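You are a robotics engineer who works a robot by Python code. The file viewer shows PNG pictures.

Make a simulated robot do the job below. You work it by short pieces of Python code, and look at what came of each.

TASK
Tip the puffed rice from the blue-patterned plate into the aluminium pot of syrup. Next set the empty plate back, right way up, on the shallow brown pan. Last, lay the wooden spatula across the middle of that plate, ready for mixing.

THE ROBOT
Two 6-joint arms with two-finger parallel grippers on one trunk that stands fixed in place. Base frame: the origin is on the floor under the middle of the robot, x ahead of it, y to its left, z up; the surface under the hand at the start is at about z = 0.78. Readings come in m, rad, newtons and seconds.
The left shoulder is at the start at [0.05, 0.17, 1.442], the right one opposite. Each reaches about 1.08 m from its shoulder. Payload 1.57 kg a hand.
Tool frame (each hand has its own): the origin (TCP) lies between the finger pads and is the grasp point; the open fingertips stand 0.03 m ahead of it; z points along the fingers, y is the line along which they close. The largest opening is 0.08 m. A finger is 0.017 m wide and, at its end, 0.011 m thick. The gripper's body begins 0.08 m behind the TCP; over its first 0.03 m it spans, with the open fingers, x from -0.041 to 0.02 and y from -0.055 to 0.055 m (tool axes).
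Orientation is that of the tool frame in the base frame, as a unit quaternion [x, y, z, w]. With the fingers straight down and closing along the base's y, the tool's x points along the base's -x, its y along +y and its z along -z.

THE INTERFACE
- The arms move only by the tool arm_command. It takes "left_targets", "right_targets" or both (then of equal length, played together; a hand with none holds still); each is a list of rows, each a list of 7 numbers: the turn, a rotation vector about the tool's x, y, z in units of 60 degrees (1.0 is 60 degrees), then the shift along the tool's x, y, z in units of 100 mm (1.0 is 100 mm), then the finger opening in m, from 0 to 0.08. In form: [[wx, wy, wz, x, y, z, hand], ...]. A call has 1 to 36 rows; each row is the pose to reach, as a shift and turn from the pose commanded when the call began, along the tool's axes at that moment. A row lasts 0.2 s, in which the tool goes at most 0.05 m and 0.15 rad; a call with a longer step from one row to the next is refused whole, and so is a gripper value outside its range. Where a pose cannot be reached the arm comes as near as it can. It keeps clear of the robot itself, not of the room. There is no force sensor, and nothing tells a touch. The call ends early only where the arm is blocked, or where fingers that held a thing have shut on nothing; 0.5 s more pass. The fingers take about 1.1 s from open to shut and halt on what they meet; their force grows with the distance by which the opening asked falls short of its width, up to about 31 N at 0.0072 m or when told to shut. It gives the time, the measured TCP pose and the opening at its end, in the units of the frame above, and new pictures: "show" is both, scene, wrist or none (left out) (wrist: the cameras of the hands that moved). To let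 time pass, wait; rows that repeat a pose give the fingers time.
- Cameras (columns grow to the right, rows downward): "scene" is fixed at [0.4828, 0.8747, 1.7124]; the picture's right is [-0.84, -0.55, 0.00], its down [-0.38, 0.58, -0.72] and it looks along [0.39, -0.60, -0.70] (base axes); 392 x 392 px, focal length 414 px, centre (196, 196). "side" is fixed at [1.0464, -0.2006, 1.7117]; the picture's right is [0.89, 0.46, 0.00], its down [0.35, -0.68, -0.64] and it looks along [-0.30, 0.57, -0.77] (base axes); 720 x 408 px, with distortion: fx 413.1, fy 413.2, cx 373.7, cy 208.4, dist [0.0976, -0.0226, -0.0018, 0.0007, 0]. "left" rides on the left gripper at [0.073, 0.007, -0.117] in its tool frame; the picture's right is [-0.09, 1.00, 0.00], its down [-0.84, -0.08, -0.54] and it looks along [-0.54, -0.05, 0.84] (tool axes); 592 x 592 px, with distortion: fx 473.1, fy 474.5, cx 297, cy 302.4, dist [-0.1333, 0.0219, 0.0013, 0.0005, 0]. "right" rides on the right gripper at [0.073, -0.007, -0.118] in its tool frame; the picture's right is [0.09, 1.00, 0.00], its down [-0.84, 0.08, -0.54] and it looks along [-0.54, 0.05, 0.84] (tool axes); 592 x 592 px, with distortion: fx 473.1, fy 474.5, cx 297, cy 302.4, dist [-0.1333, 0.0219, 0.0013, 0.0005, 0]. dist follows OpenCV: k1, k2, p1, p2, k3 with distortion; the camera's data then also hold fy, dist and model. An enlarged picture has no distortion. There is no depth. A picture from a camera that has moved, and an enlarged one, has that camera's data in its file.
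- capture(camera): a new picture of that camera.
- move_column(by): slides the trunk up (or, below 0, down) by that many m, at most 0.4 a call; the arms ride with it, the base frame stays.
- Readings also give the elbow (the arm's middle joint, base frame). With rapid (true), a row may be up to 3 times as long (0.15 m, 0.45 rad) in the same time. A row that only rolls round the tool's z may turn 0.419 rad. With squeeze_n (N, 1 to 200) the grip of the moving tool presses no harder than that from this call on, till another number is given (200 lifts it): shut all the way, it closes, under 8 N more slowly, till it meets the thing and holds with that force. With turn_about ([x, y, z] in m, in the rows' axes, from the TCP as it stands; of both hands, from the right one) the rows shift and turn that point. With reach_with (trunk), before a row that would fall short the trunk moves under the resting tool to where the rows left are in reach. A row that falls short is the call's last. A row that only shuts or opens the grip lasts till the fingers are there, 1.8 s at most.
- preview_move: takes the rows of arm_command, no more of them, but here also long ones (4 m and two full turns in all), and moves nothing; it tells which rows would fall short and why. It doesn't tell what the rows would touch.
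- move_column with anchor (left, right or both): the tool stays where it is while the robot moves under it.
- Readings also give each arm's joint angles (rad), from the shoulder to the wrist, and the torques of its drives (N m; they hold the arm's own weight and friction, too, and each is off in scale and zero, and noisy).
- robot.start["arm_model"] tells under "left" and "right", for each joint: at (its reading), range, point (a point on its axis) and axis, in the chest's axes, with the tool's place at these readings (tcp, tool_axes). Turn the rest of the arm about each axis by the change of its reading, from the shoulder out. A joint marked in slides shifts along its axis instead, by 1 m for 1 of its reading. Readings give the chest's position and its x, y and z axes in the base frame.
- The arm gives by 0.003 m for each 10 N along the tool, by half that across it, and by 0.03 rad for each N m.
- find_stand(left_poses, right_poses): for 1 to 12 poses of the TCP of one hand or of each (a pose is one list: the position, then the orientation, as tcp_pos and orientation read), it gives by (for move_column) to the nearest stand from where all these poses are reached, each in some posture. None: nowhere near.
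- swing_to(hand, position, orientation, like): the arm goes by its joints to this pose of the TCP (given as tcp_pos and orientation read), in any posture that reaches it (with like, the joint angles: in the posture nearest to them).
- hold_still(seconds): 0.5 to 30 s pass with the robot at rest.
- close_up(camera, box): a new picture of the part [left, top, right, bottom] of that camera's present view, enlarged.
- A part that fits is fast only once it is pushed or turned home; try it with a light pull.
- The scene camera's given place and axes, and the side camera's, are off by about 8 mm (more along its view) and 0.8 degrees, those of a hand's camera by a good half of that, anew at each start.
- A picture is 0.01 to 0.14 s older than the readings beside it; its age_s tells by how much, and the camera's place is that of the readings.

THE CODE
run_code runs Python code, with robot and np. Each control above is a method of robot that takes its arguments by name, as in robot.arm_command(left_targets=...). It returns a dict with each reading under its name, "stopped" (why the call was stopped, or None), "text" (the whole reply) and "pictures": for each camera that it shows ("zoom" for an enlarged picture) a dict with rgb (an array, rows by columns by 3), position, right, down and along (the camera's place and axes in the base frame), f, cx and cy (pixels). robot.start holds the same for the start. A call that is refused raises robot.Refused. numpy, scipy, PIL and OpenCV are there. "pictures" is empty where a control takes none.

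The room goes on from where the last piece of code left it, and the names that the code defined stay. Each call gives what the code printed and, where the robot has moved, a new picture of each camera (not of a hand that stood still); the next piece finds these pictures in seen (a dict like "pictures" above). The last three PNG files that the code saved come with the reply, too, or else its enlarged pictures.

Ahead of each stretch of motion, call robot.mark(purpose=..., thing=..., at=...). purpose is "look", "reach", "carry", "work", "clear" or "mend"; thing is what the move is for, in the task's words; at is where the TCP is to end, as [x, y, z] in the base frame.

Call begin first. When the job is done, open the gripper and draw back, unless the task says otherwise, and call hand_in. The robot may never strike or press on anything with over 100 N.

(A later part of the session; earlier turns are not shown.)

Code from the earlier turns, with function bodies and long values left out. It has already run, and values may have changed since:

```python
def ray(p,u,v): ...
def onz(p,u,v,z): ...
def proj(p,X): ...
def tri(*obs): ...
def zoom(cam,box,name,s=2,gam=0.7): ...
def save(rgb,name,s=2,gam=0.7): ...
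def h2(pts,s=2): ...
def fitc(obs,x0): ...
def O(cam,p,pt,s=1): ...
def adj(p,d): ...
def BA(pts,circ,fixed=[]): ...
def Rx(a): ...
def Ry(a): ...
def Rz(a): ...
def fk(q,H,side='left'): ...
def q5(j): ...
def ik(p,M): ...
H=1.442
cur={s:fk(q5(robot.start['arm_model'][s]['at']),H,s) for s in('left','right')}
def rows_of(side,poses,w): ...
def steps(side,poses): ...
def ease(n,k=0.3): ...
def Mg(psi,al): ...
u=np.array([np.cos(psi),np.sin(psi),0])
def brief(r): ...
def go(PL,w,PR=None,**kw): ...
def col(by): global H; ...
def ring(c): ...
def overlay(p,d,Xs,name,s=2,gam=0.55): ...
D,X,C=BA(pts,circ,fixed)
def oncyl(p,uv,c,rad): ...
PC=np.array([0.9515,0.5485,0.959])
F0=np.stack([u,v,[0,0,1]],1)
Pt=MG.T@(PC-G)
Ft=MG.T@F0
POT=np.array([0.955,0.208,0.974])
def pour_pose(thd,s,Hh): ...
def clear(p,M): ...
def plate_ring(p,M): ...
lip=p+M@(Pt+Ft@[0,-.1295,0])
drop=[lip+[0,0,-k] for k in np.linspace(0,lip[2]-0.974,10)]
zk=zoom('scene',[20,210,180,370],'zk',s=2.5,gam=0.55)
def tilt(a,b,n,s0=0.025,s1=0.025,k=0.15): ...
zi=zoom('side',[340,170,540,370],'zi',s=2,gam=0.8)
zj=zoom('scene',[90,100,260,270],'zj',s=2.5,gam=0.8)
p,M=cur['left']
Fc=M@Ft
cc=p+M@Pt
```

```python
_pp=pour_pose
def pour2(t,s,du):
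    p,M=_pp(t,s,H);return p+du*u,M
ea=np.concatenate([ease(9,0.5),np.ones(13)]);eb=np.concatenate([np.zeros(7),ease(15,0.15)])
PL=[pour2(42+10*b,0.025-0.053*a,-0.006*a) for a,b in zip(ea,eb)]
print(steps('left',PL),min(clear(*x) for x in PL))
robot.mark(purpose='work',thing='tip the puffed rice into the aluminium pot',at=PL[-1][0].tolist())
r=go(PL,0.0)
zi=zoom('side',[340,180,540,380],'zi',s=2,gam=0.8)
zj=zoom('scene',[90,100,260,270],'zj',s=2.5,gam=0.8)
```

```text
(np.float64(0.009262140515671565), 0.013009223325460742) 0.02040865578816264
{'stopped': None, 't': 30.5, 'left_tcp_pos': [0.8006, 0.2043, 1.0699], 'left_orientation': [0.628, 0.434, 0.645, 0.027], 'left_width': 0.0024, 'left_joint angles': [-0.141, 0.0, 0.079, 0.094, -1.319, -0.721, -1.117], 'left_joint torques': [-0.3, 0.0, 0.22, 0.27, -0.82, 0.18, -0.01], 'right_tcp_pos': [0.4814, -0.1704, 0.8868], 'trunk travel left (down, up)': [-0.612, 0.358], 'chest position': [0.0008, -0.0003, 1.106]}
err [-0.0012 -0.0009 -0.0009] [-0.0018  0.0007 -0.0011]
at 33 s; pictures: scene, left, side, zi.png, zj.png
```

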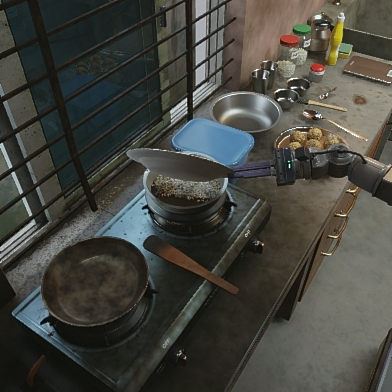

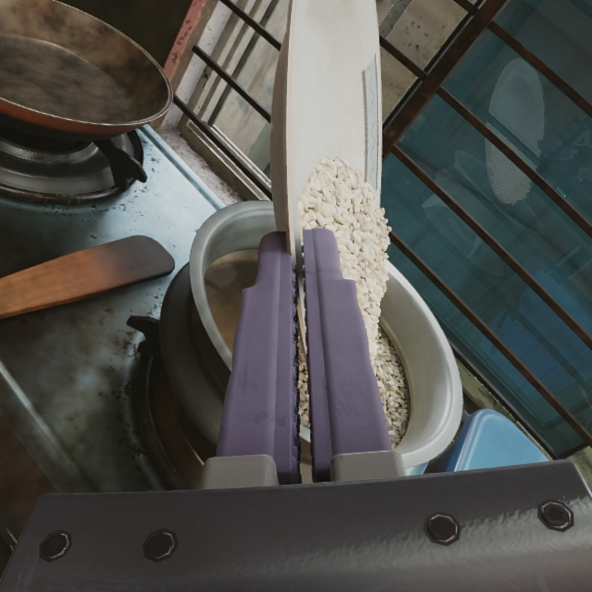

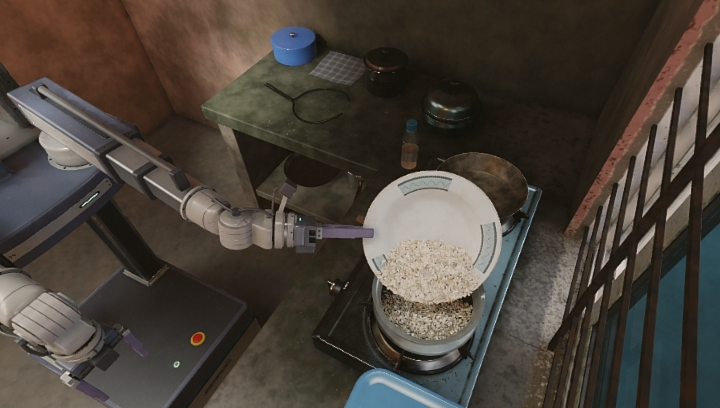

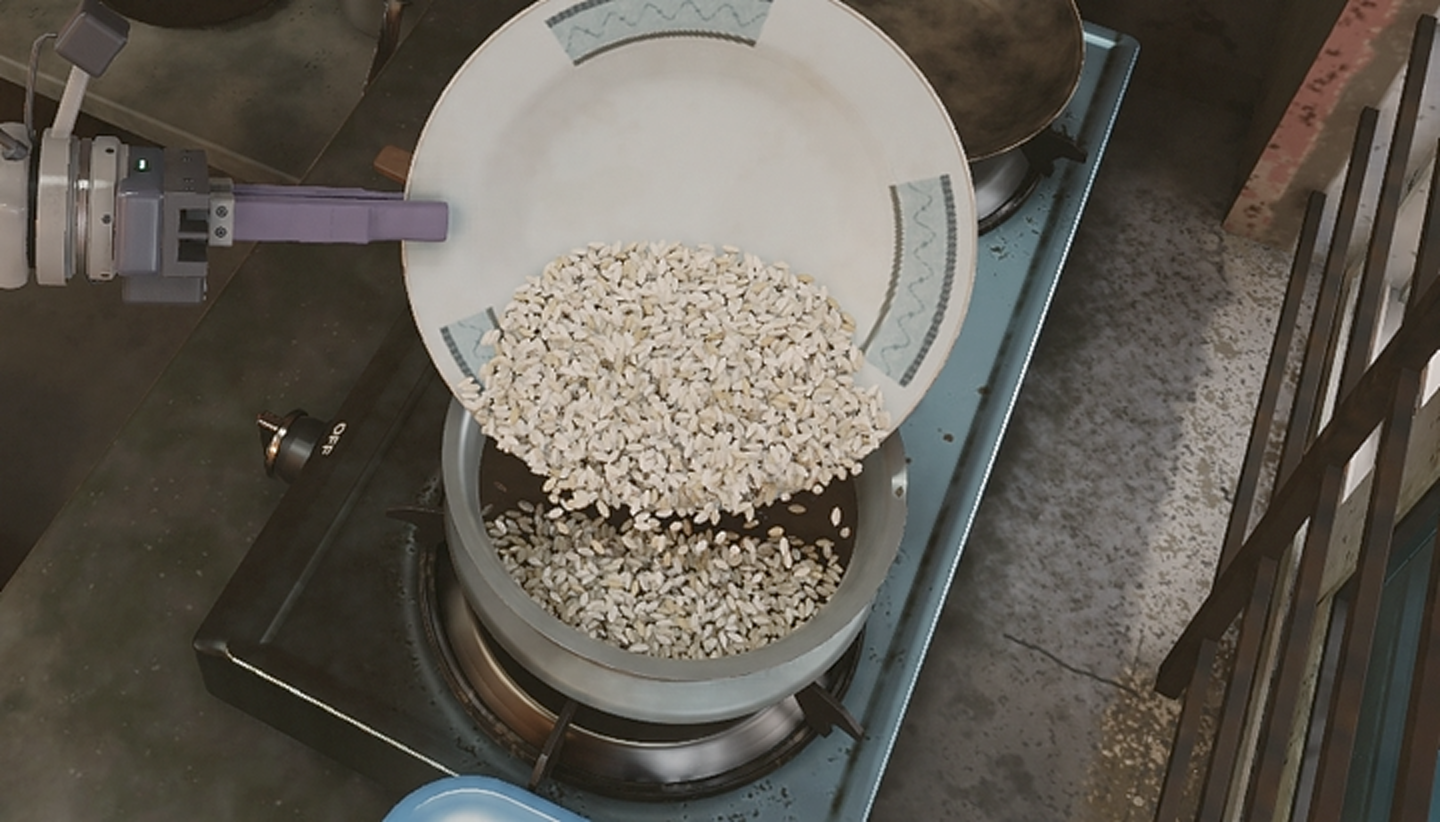

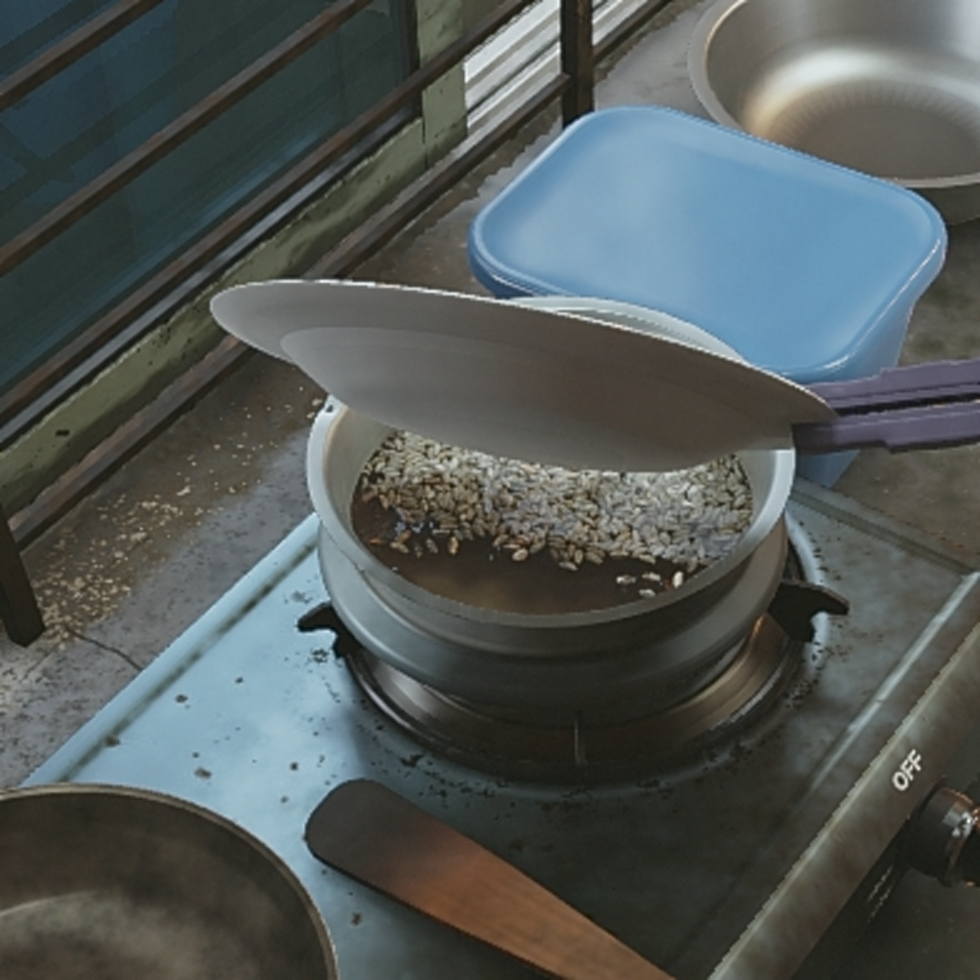

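```python
p,M=cur['left'];Fc=M@Ft;cc=p+M@Pt
for q in [(465,388),(888,418)]:
    o,d=ray(adj(zi,D['side']),*h2(q));t=((cc-o)@Fc[:,2])/(d@Fc[:,2]);Y=o+t*d
    print(q,Fc.T@(Y-cc),F0.T@(Y-POT))
PL=[pour2(52+18*b,-0.028+0.012*b,-0.006+0.005*min(1,4*b)) for b in ease(24,0.12)]
print(steps('left',PL),min(clear(*x) for x in PL))
robot.mark(purpose='work',thing='tip the puffed rice into the aluminium pot',at=PL[-1][0].tolist())
r=go(PL,0.0)
zi=zoom('side',[340,180,540,380],'zi',s=2,gam=0.8)
zj=zoom('scene',[90,100,260,270],'zj',s=2.5,gam=0.8)
```

```text
(465, 388) [-0.0945 -0.0793  0.    ] [-0.1005  0.0029  0.0327]
(888, 418) [ 0.1003 -0.0714 -0.    ] [0.0943 0.0078 0.039 ]
(np.float64(0.0015232761271061516), 0.014308840556875516) 0.020498306286240765
{'stopped': None, 't': 38.2, 'left_tcp_pos': [0.8133, 0.1852, 1.0855], 'left_orientation': [0.659, 0.335, 0.667, -0.088], 'left_width': 0.0024, 'left_joint angles': [-0.187, 0.0, 0.089, 0.105, -1.44, -0.794, -1.325], 'left_joint torques': [-0.34, 0.02, -0.41, -0.11, -0.85, 0.06, 0.01], 'right_tcp_pos': [0.4814, -0.1704, 0.8868], 'trunk travel left (down, up)': [-0.612, 0.358], 'chest position': [0.0007, -0.0004, 1.106]}
err [-0.0014  0.0007 -0.0014] [-0.0029  0.0011 -0.0024]
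at 40 s; pictures: scene, left, side, zi.png, zj.png
```

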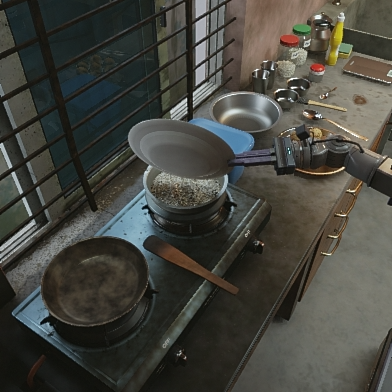

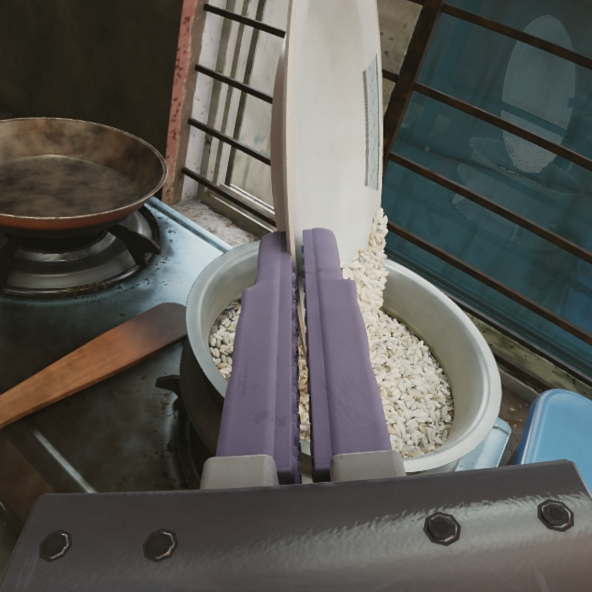

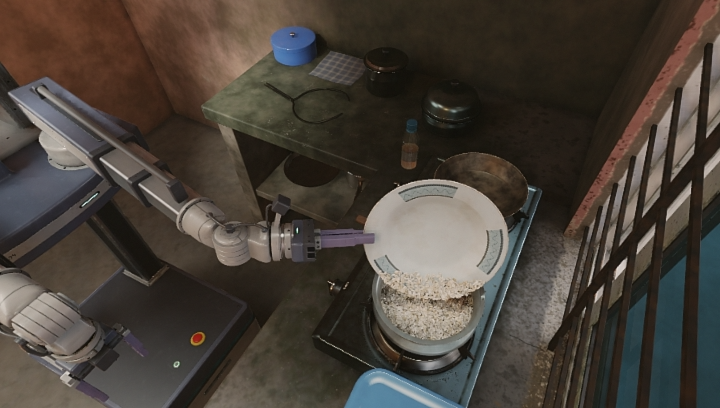

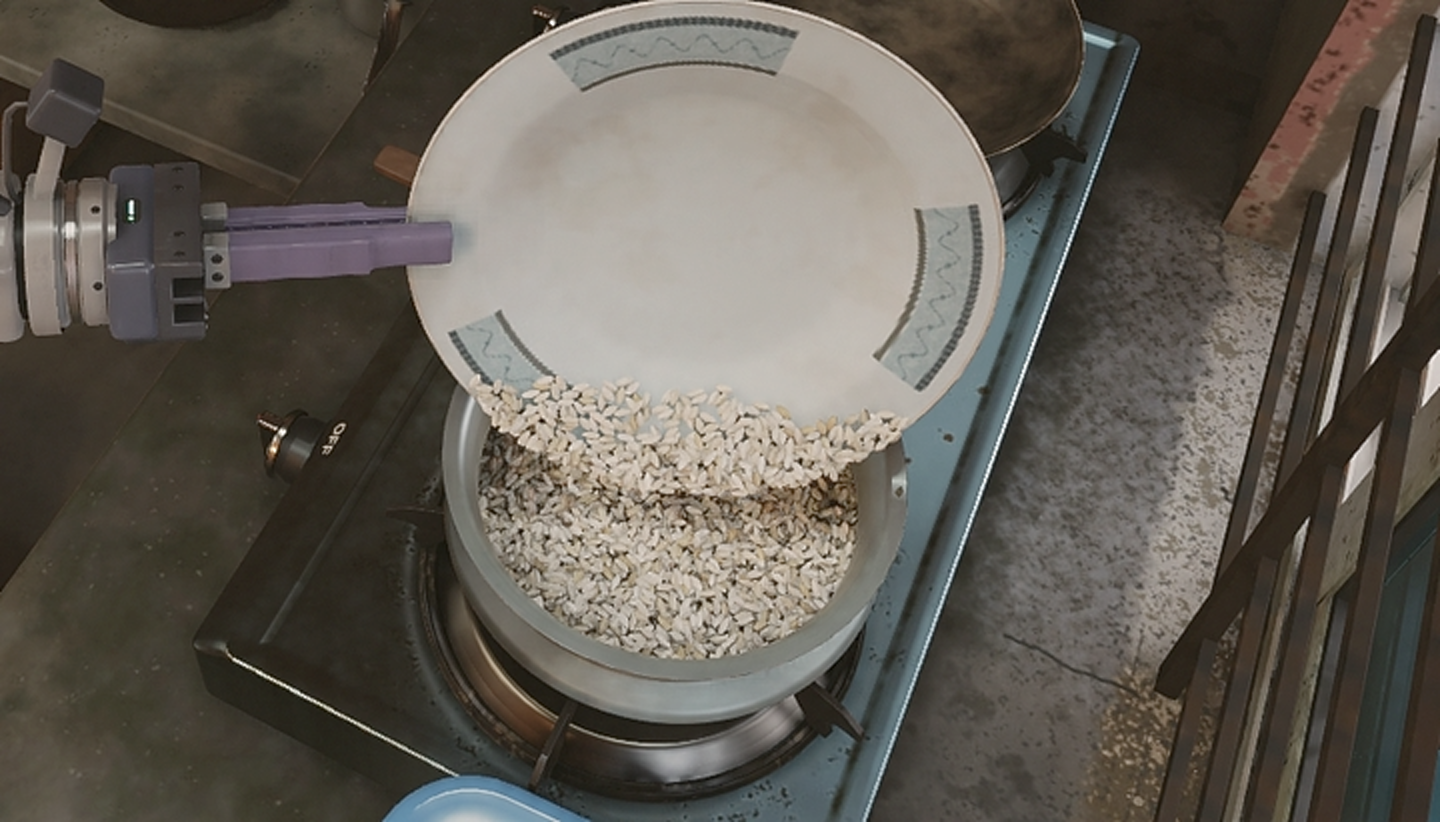

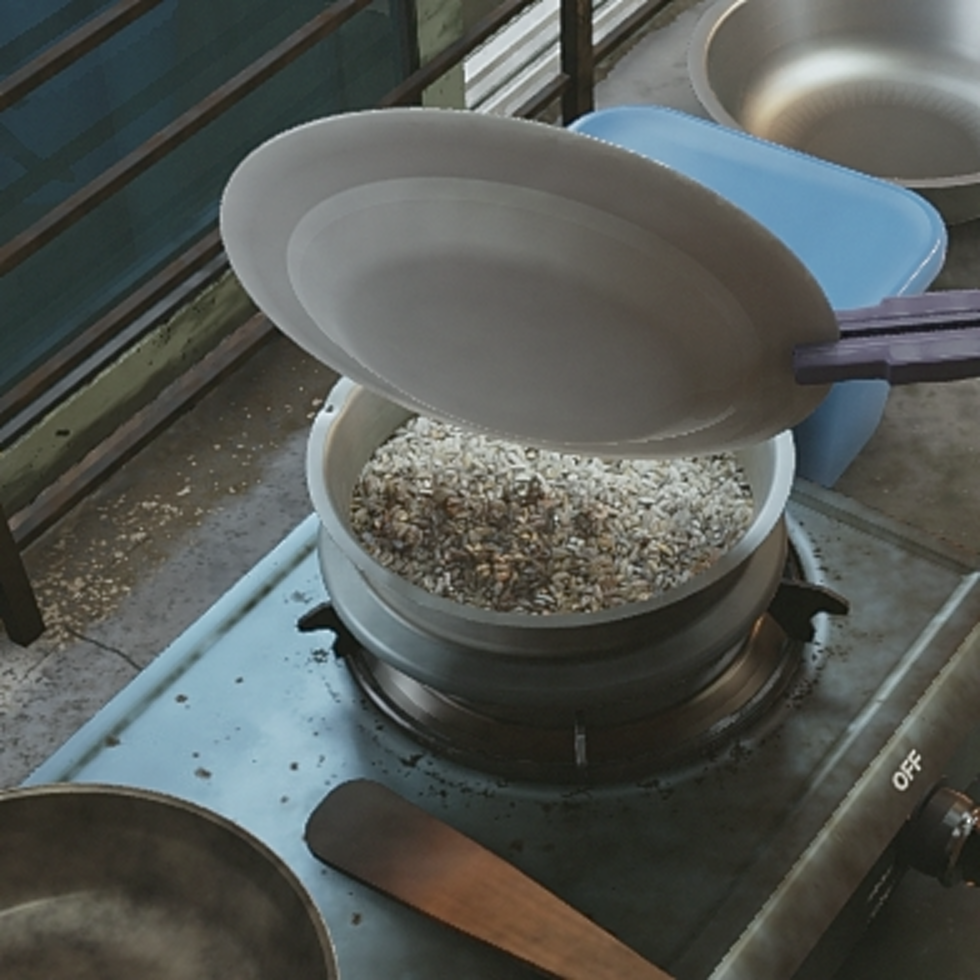

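```python
PL=[pour2(70+18*b,-0.016+0.016*b,-0.001) for b in ease(12,0.25)]
print(steps('left',PL),min(clear(*x) for x in PL),ik(*PL[-1]))
t=robot.preview_move(left_targets=rows_of('left',PL,0.0))['text'];print(t)
if 'every row' in t:
    robot.mark(purpose='work',thing='tip the puffed rice into the aluminium pot',at=PL[-1][0].tolist())
    r=go(PL,0.0)
    zi=zoom('side',[340,180,540,380],'zi',s=2,gam=0.8)
    zj=zoom('scene',[90,100,260,270],'zj',s=2.5,gam=0.8)
```

```text
(np.float64(0.0031046153095042016), 0.031850031944366586) 0.025619740837351655 (array([-0.2247,  0.209 , -1.5583, -0.8442, -1.5454]), np.float64(1.107))
every row is in reach
{'stopped': None, 't': 43.0, 'left_tcp_pos': [0.8222, 0.1621, 1.1042], 'left_orientation': [0.673, 0.229, 0.673, -0.205], 'left_width': 0.0024, 'left_joint angles': [-0.225, 0.0, 0.096, 0.112, -1.559, -0.846, -1.546], 'left_joint torques': [0.25, -0.01, 0.05, -0.07, -0.91, 0.08, 0.02], 'right_tcp_pos': [0.4814, -0.1704, 0.8868], 'trunk travel left (down, up)': [-0.612, 0.358], 'chest position': [0.0008, -0.0004, 1.106]}
err [-0.0006  0.0001 -0.0007] [0.0005 0.0017 0.0042]
at 43 s; pictures: scene, left, side, zi.png, zj.png
```

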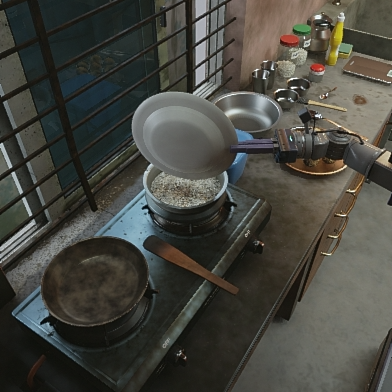

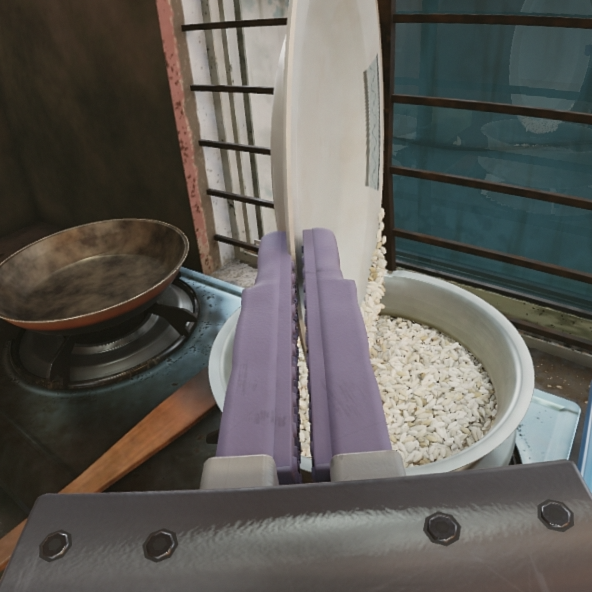

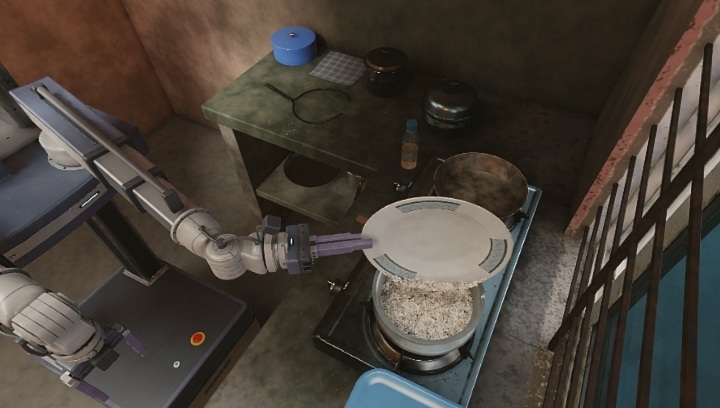

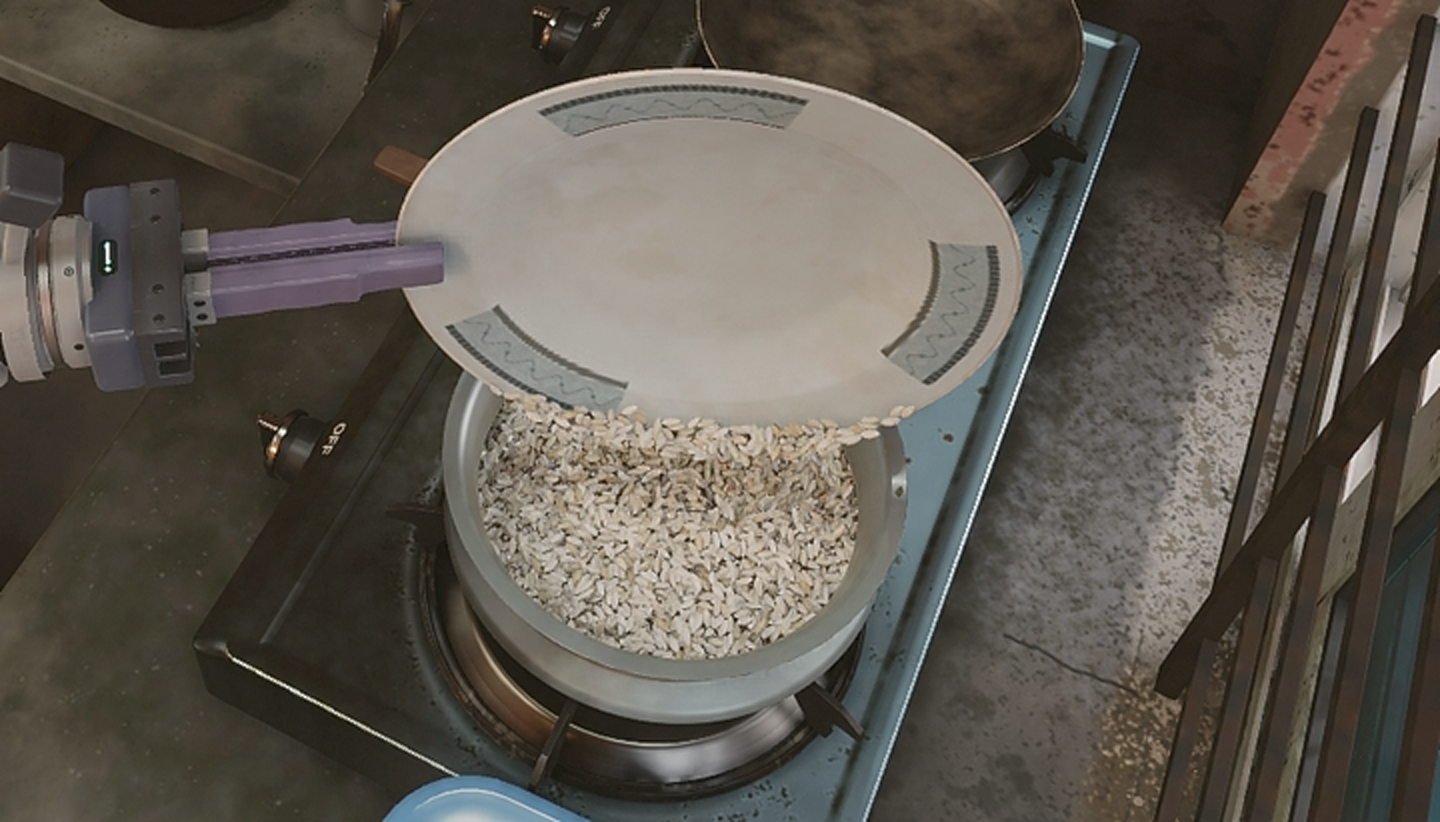

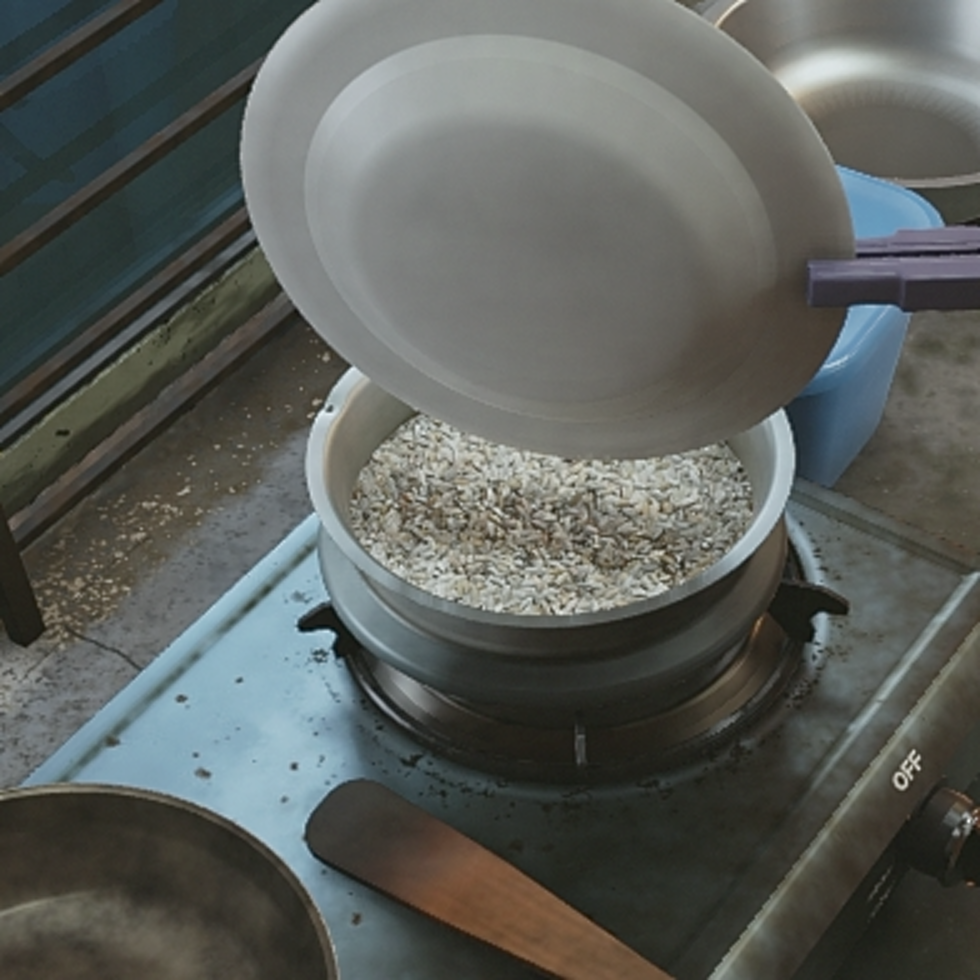

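```python
p,M=cur['left'];Fc=M@Ft;cc=p+M@Pt
for q in [(510,398),(902,414),(870,428)]:
    o,d=ray(adj(zi,D['side']),*h2(q));t=((cc+0.003*Fc[:,2]-o)@Fc[:,2])/(d@Fc[:,2]);Y=o+t*d
    print(q,Fc.T@(Y-cc),F0.T@(Y-POT))
overlay(zi,D['side'],[plate_ring(p,M),ring([*POT,.1105])[::3]],'zi',2,0.8)
zm=zoom('left',[320,190,480,350],'zm',s=1.5,gam=1)
zn=zoom('side',[375,255,495,315],'zn',s=2,gam=1)
```

```text
(510, 398) [-0.0778 -0.0949  0.003 ] [-0.0788 -0.0018  0.0361]
(902, 414) [ 0.0975 -0.0729  0.003 ] [ 0.0965 -0.001   0.0581]
(870, 428) [ 0.086 -0.087  0.003] [ 0.085  -0.0015  0.044 ]
at 43 s; pictures: zi.png, zm.png, zn.png
```

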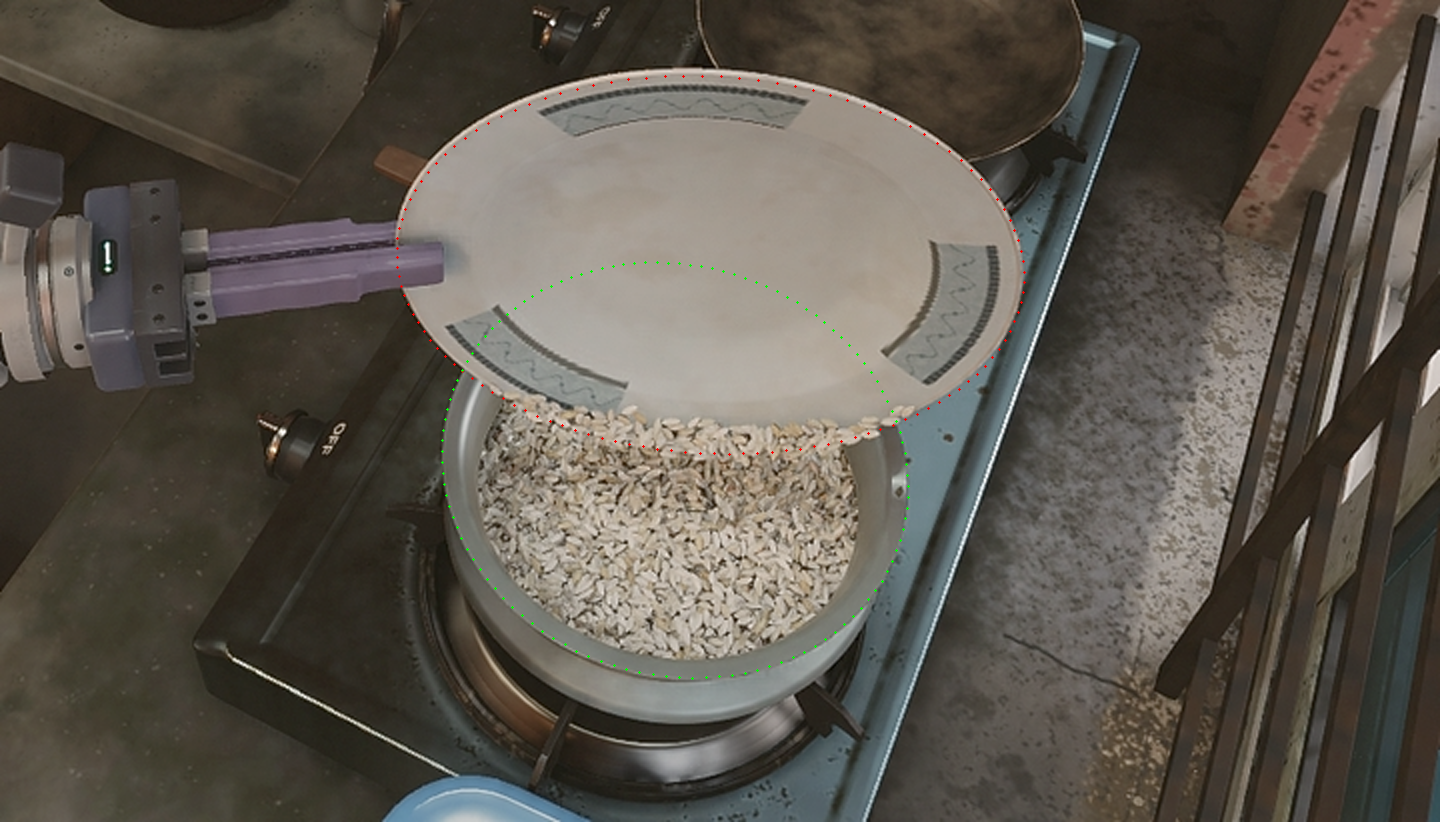

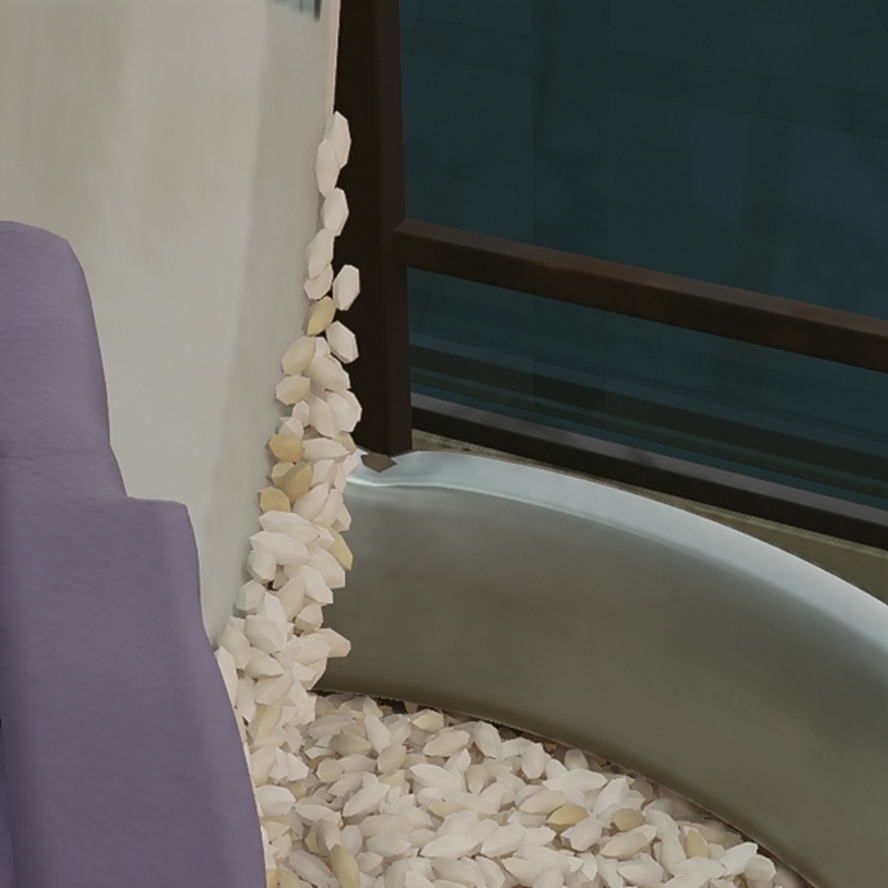

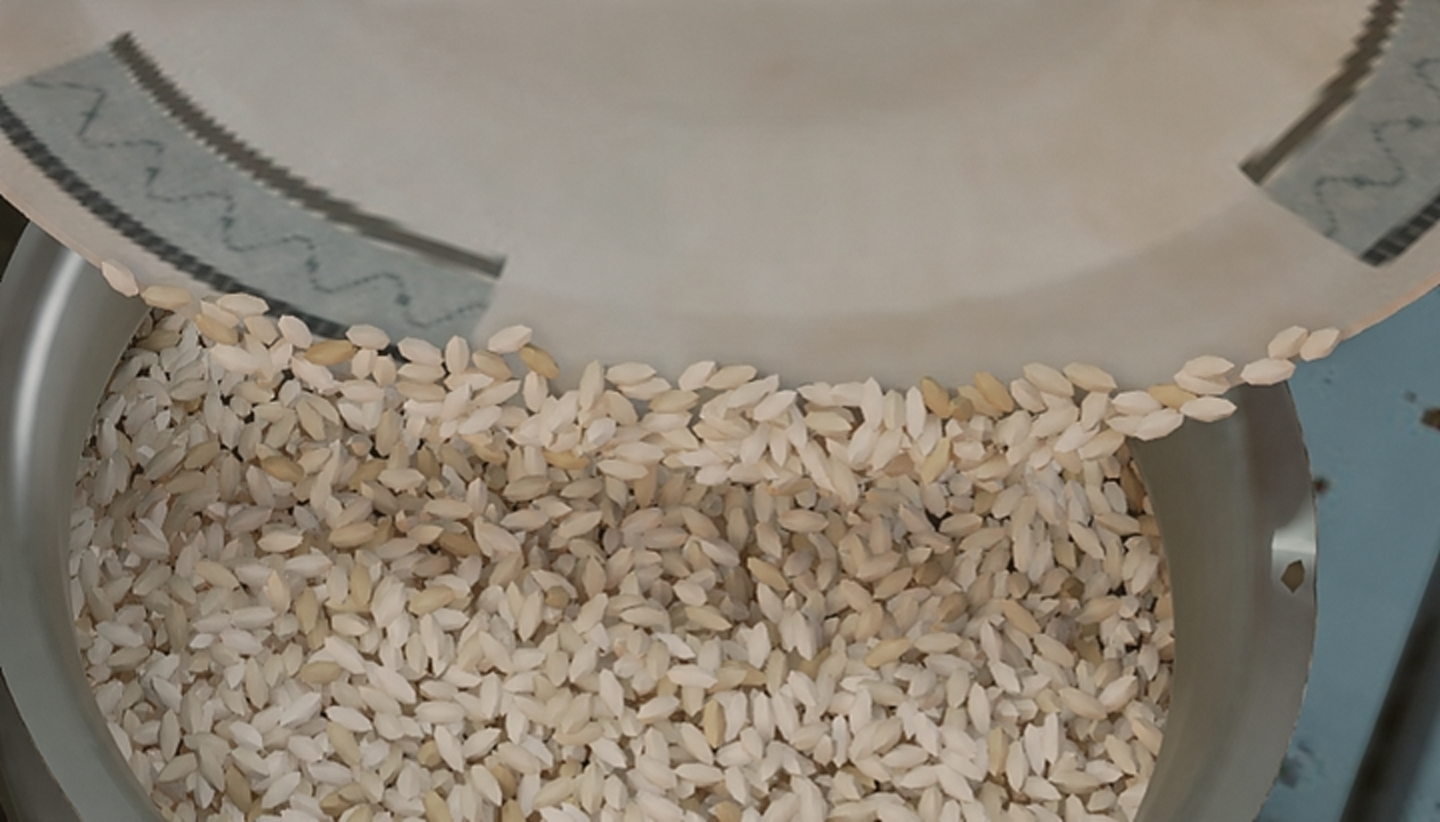

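```python
PL=[pour2(88+27*b,0.008*b,-0.001-0.008*min(1,5*b)) for b in ease(14,0.25)]
print(steps('left',PL),min(clear(*x) for x in PL),ik(*PL[-1]))
t=robot.preview_move(left_targets=rows_of('left',PL,0.0))['text'];print(t)
if 'every row' in t:
    robot.mark(purpose='work',thing='tip the puffed rice into the aluminium pot',at=PL[-1][0].tolist())
    r=go(PL,0.0)
    zi=zoom('side',[340,180,540,380],'zi',s=2,gam=0.8)
    zj=zoom('scene',[100,80,270,250],'zj',s=2.5,gam=0.8)
    zm=zoom('left',[280,170,540,430],'zm',s=1.5,gam=1)
```

```text
(np.float64(0.005639019579822331), 0.040998831606575636) 0.03584004205673098 (array([-0.2925,  0.2285, -1.7163, -0.893 , -1.9015]), np.float64(1.1069999999999998))
every row is in reach
{'stopped': None, 't': 46.5, 'left_tcp_pos': [0.8325, 0.1114, 1.1308], 'left_orientation': [0.664, 0.059, 0.652, -0.362], 'left_width': 0.0024, 'left_joint angles': [-0.295, 0.0, 0.106, 0.12, -1.716, -0.897, -1.899], 'left_joint torques': [-0.3, 0.04, 0.19, 0.21, -0.92, -0.15, 0.02], 'right_tcp_pos': [0.4814, -0.1705, 0.8867], 'trunk travel left (down, up)': [-0.612, 0.358], 'chest position': [0.0008, -0.0005, 1.106]}
err [-0.0003  0.     -0.001 ] [-0.0041 -0.0013 -0.0003]
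at 48 s; pictures: scene, left, side, zi.png, zj.png, zm.png
```

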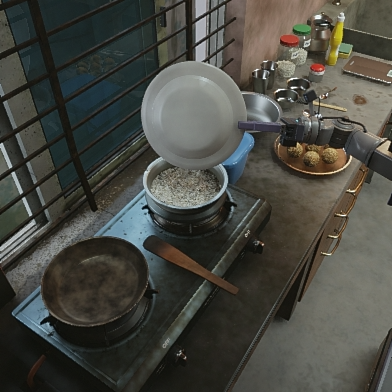

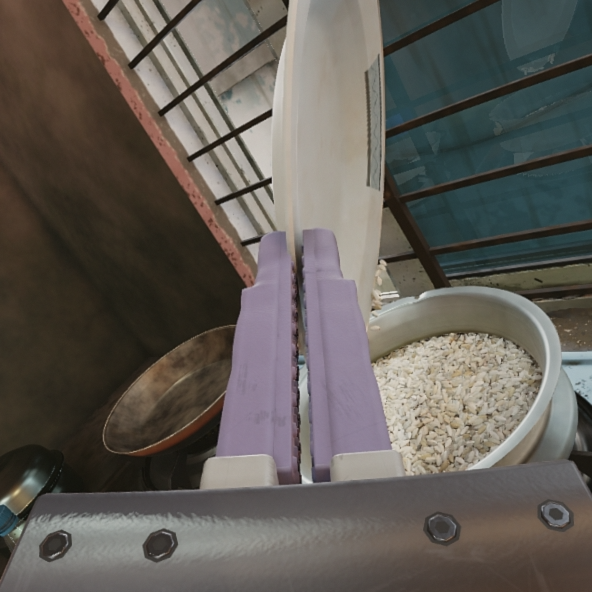

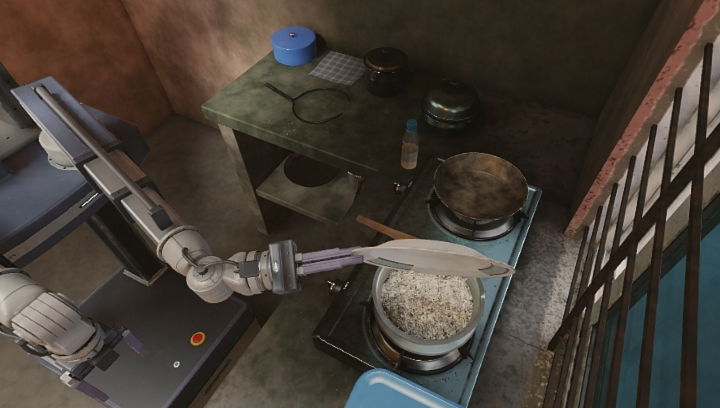

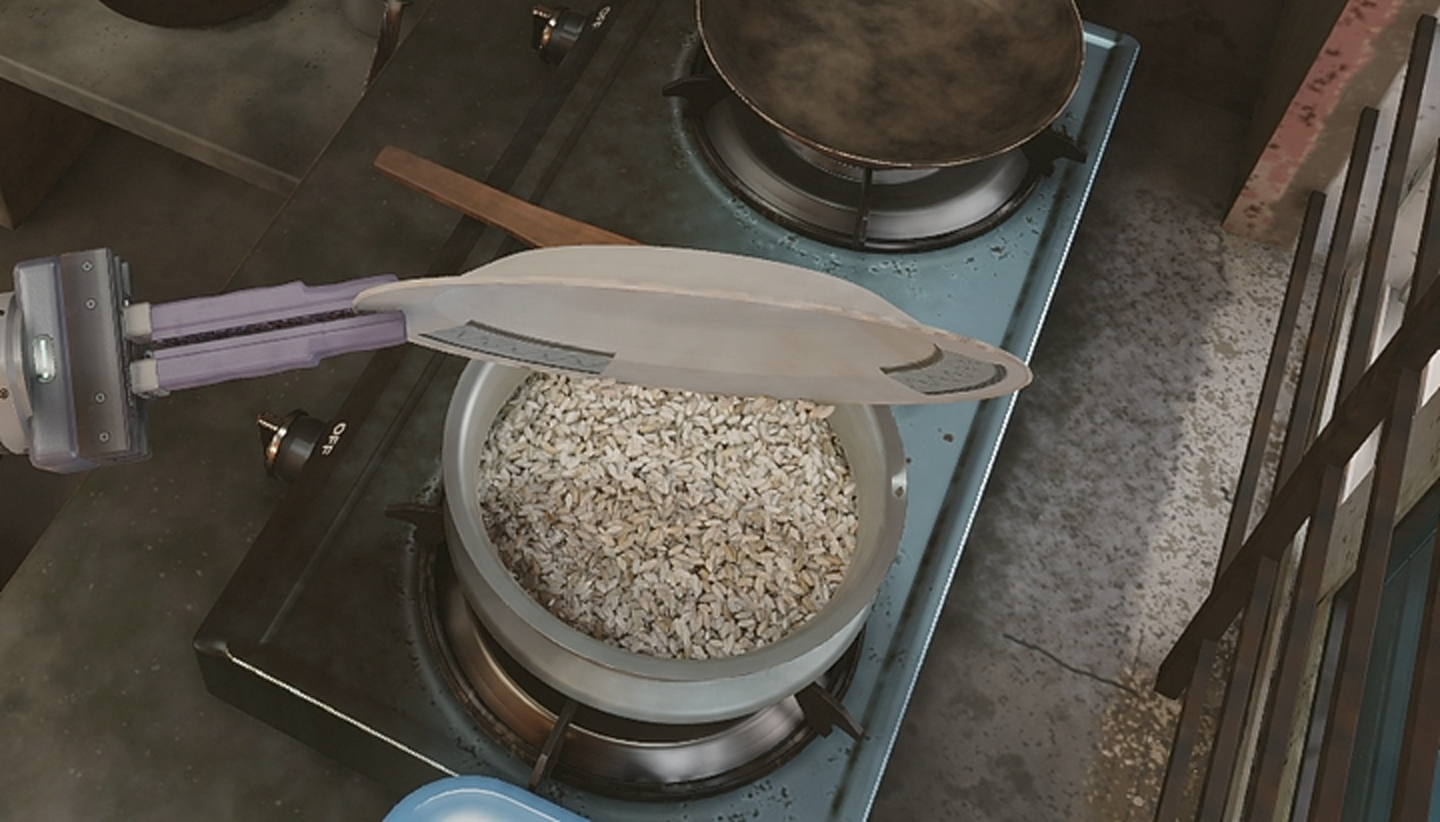

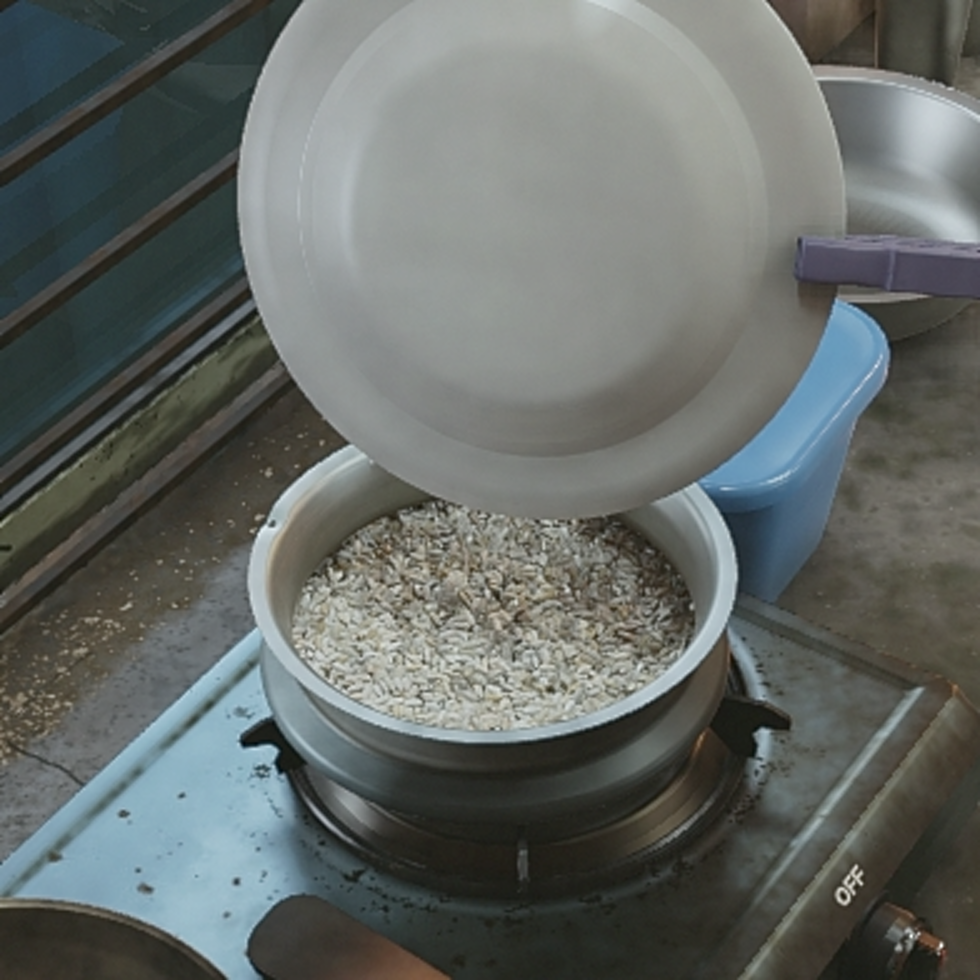

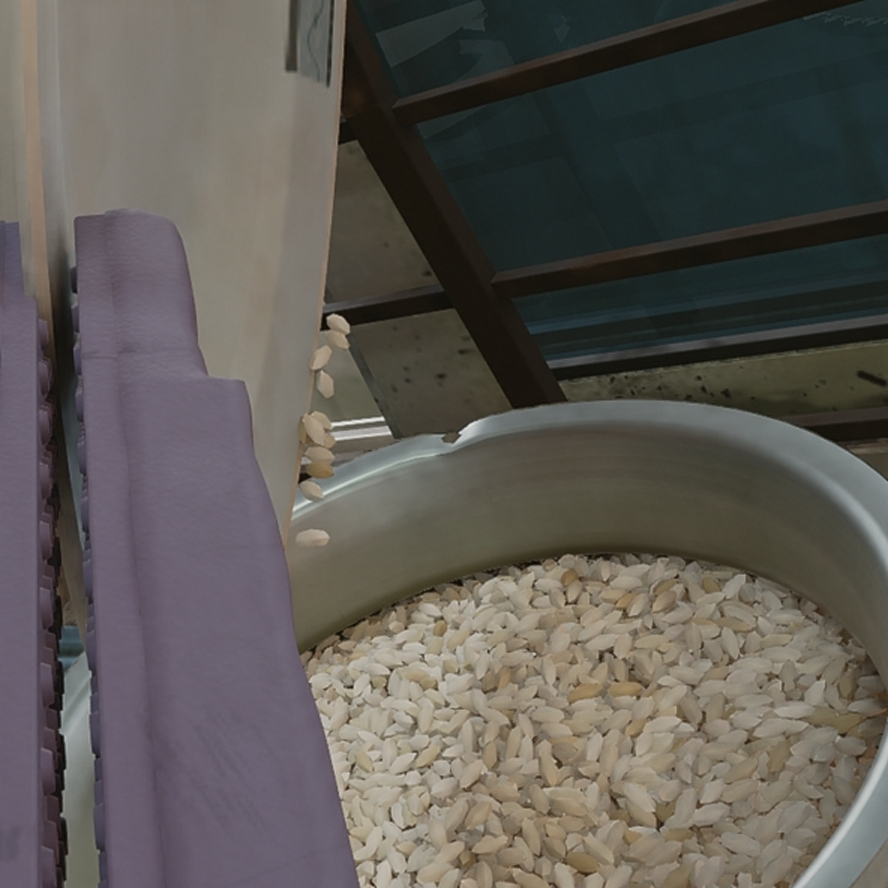

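```python
r=robot.hold_still(seconds=2.0)
zm=zoom('left',[280,170,540,430],'zm',s=1.5,gam=1)
zn=zoom('side',[375,245,495,305],'zn',s=2,gam=1)
```

```text
at 50 s; pictures: scene, side, zm.png, zn.png
```

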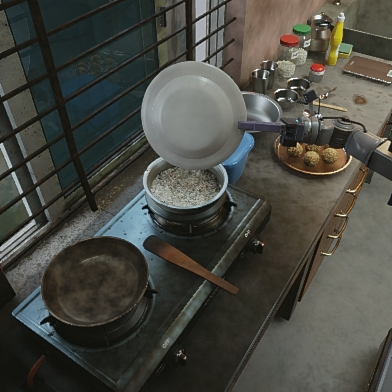

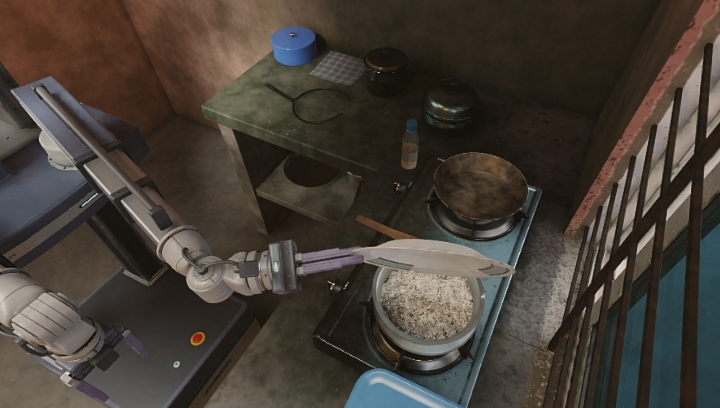

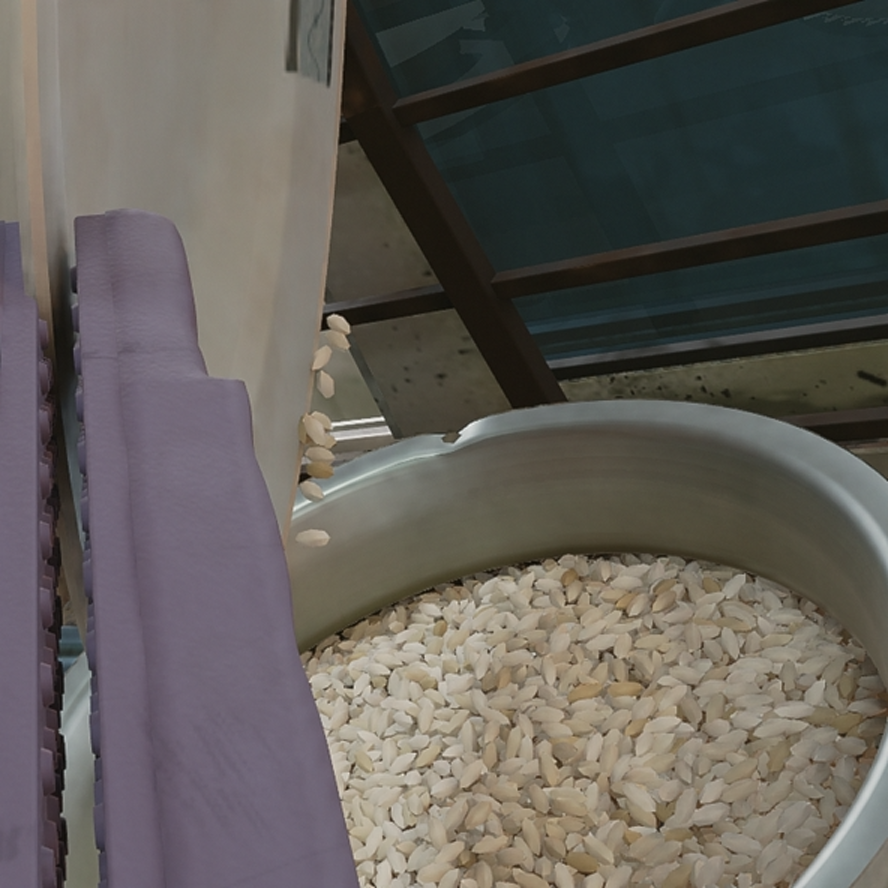

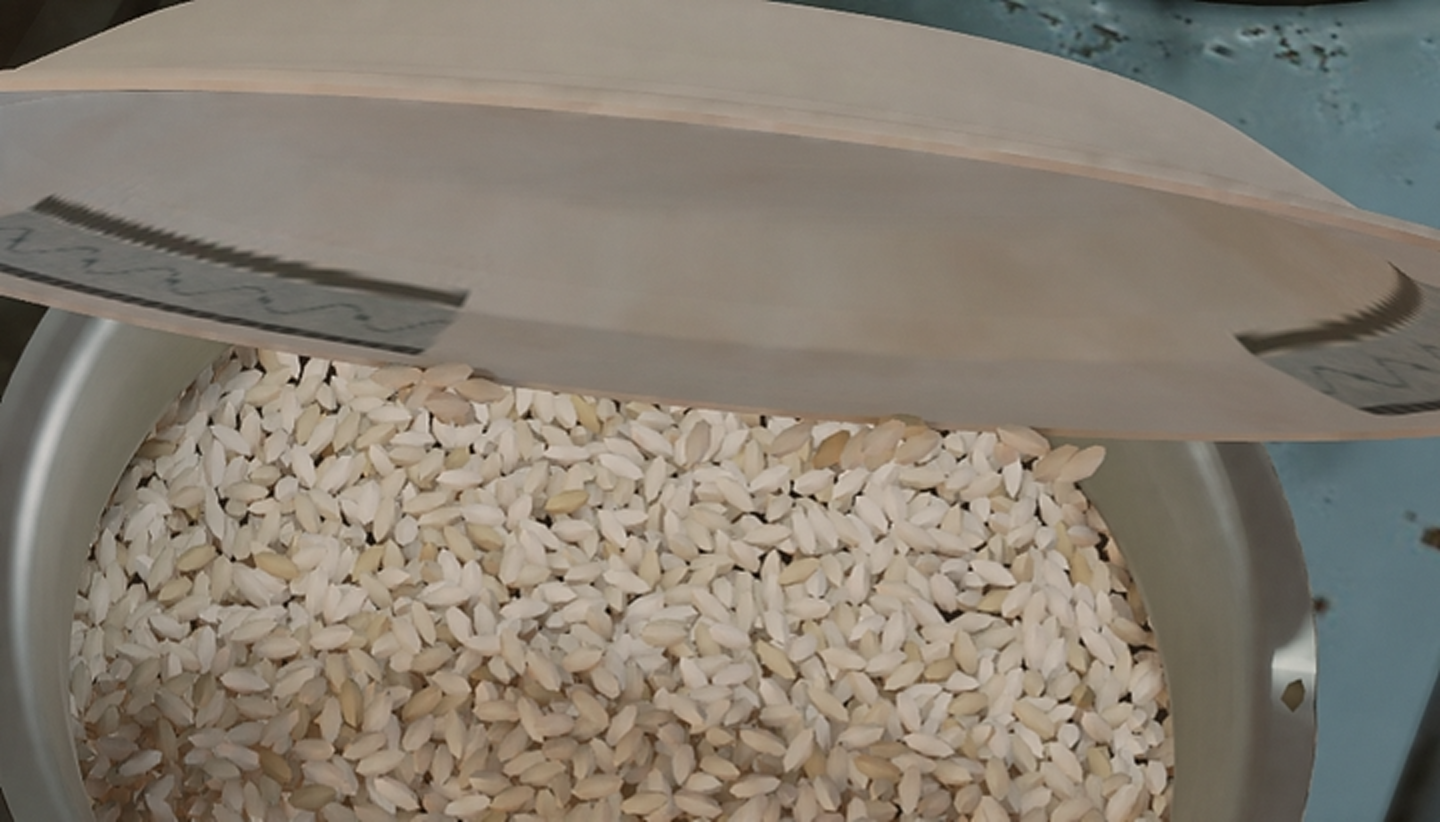

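```python
PL=[pour2(115+20*b,0.008+0.002*b,-0.009) for b in ease(7,0.3)]
print(steps('left',PL),min(clear(*x) for x in PL),ik(*PL[-1]))
t=robot.preview_move(left_targets=rows_of('left',PL,0.0))['text'];print(t)
if 'every row' in t:
    robot.mark(purpose='work',thing='tip the last puffed rice into the aluminium pot',at=PL[-1][0].tolist())
    r=go(PL,0.0)
    zm=zoom('left',[280,170,540,430],'zm',s=1.5,gam=1)
    zi=zoom('side',[340,200,540,380],'zi',s=2,gam=0.8)
    zj=zoom('scene',[120,100,260,240],'zj',s=2.5,gam=0.8)
```

```text
(np.float64(0.007256769286699004), 0.06309232587687037) 0.06676773642467952 (array([-0.3207,  0.2423, -1.8188, -0.8787, -2.1775]), np.float64(1.107))
every row is in reach
{'stopped': None, 't': 51.6, 'left_tcp_pos': [0.8436, 0.077, 1.1468], 'left_orientation': [0.634, -0.07, 0.61, -0.47], 'left_width': 0.0024, 'left_joint angles': [-0.323, 0.0, 0.113, 0.127, -1.815, -0.883, -2.18], 'left_joint torques': [-0.39, 0.04, 0.15, 0.19, -0.87, -0.22, 0.14], 'right_tcp_pos': [0.4814, -0.1705, 0.8867], 'trunk travel left (down, up)': [-0.612, 0.358], 'chest position': [0.0008, -0.0005, 1.106]}
err [-0.0009 -0.0021 -0.0018] [-0.0018  0.0022  0.0037]
at 53 s; pictures: scene, left, side, zm.png, zi.png, zj.png
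```

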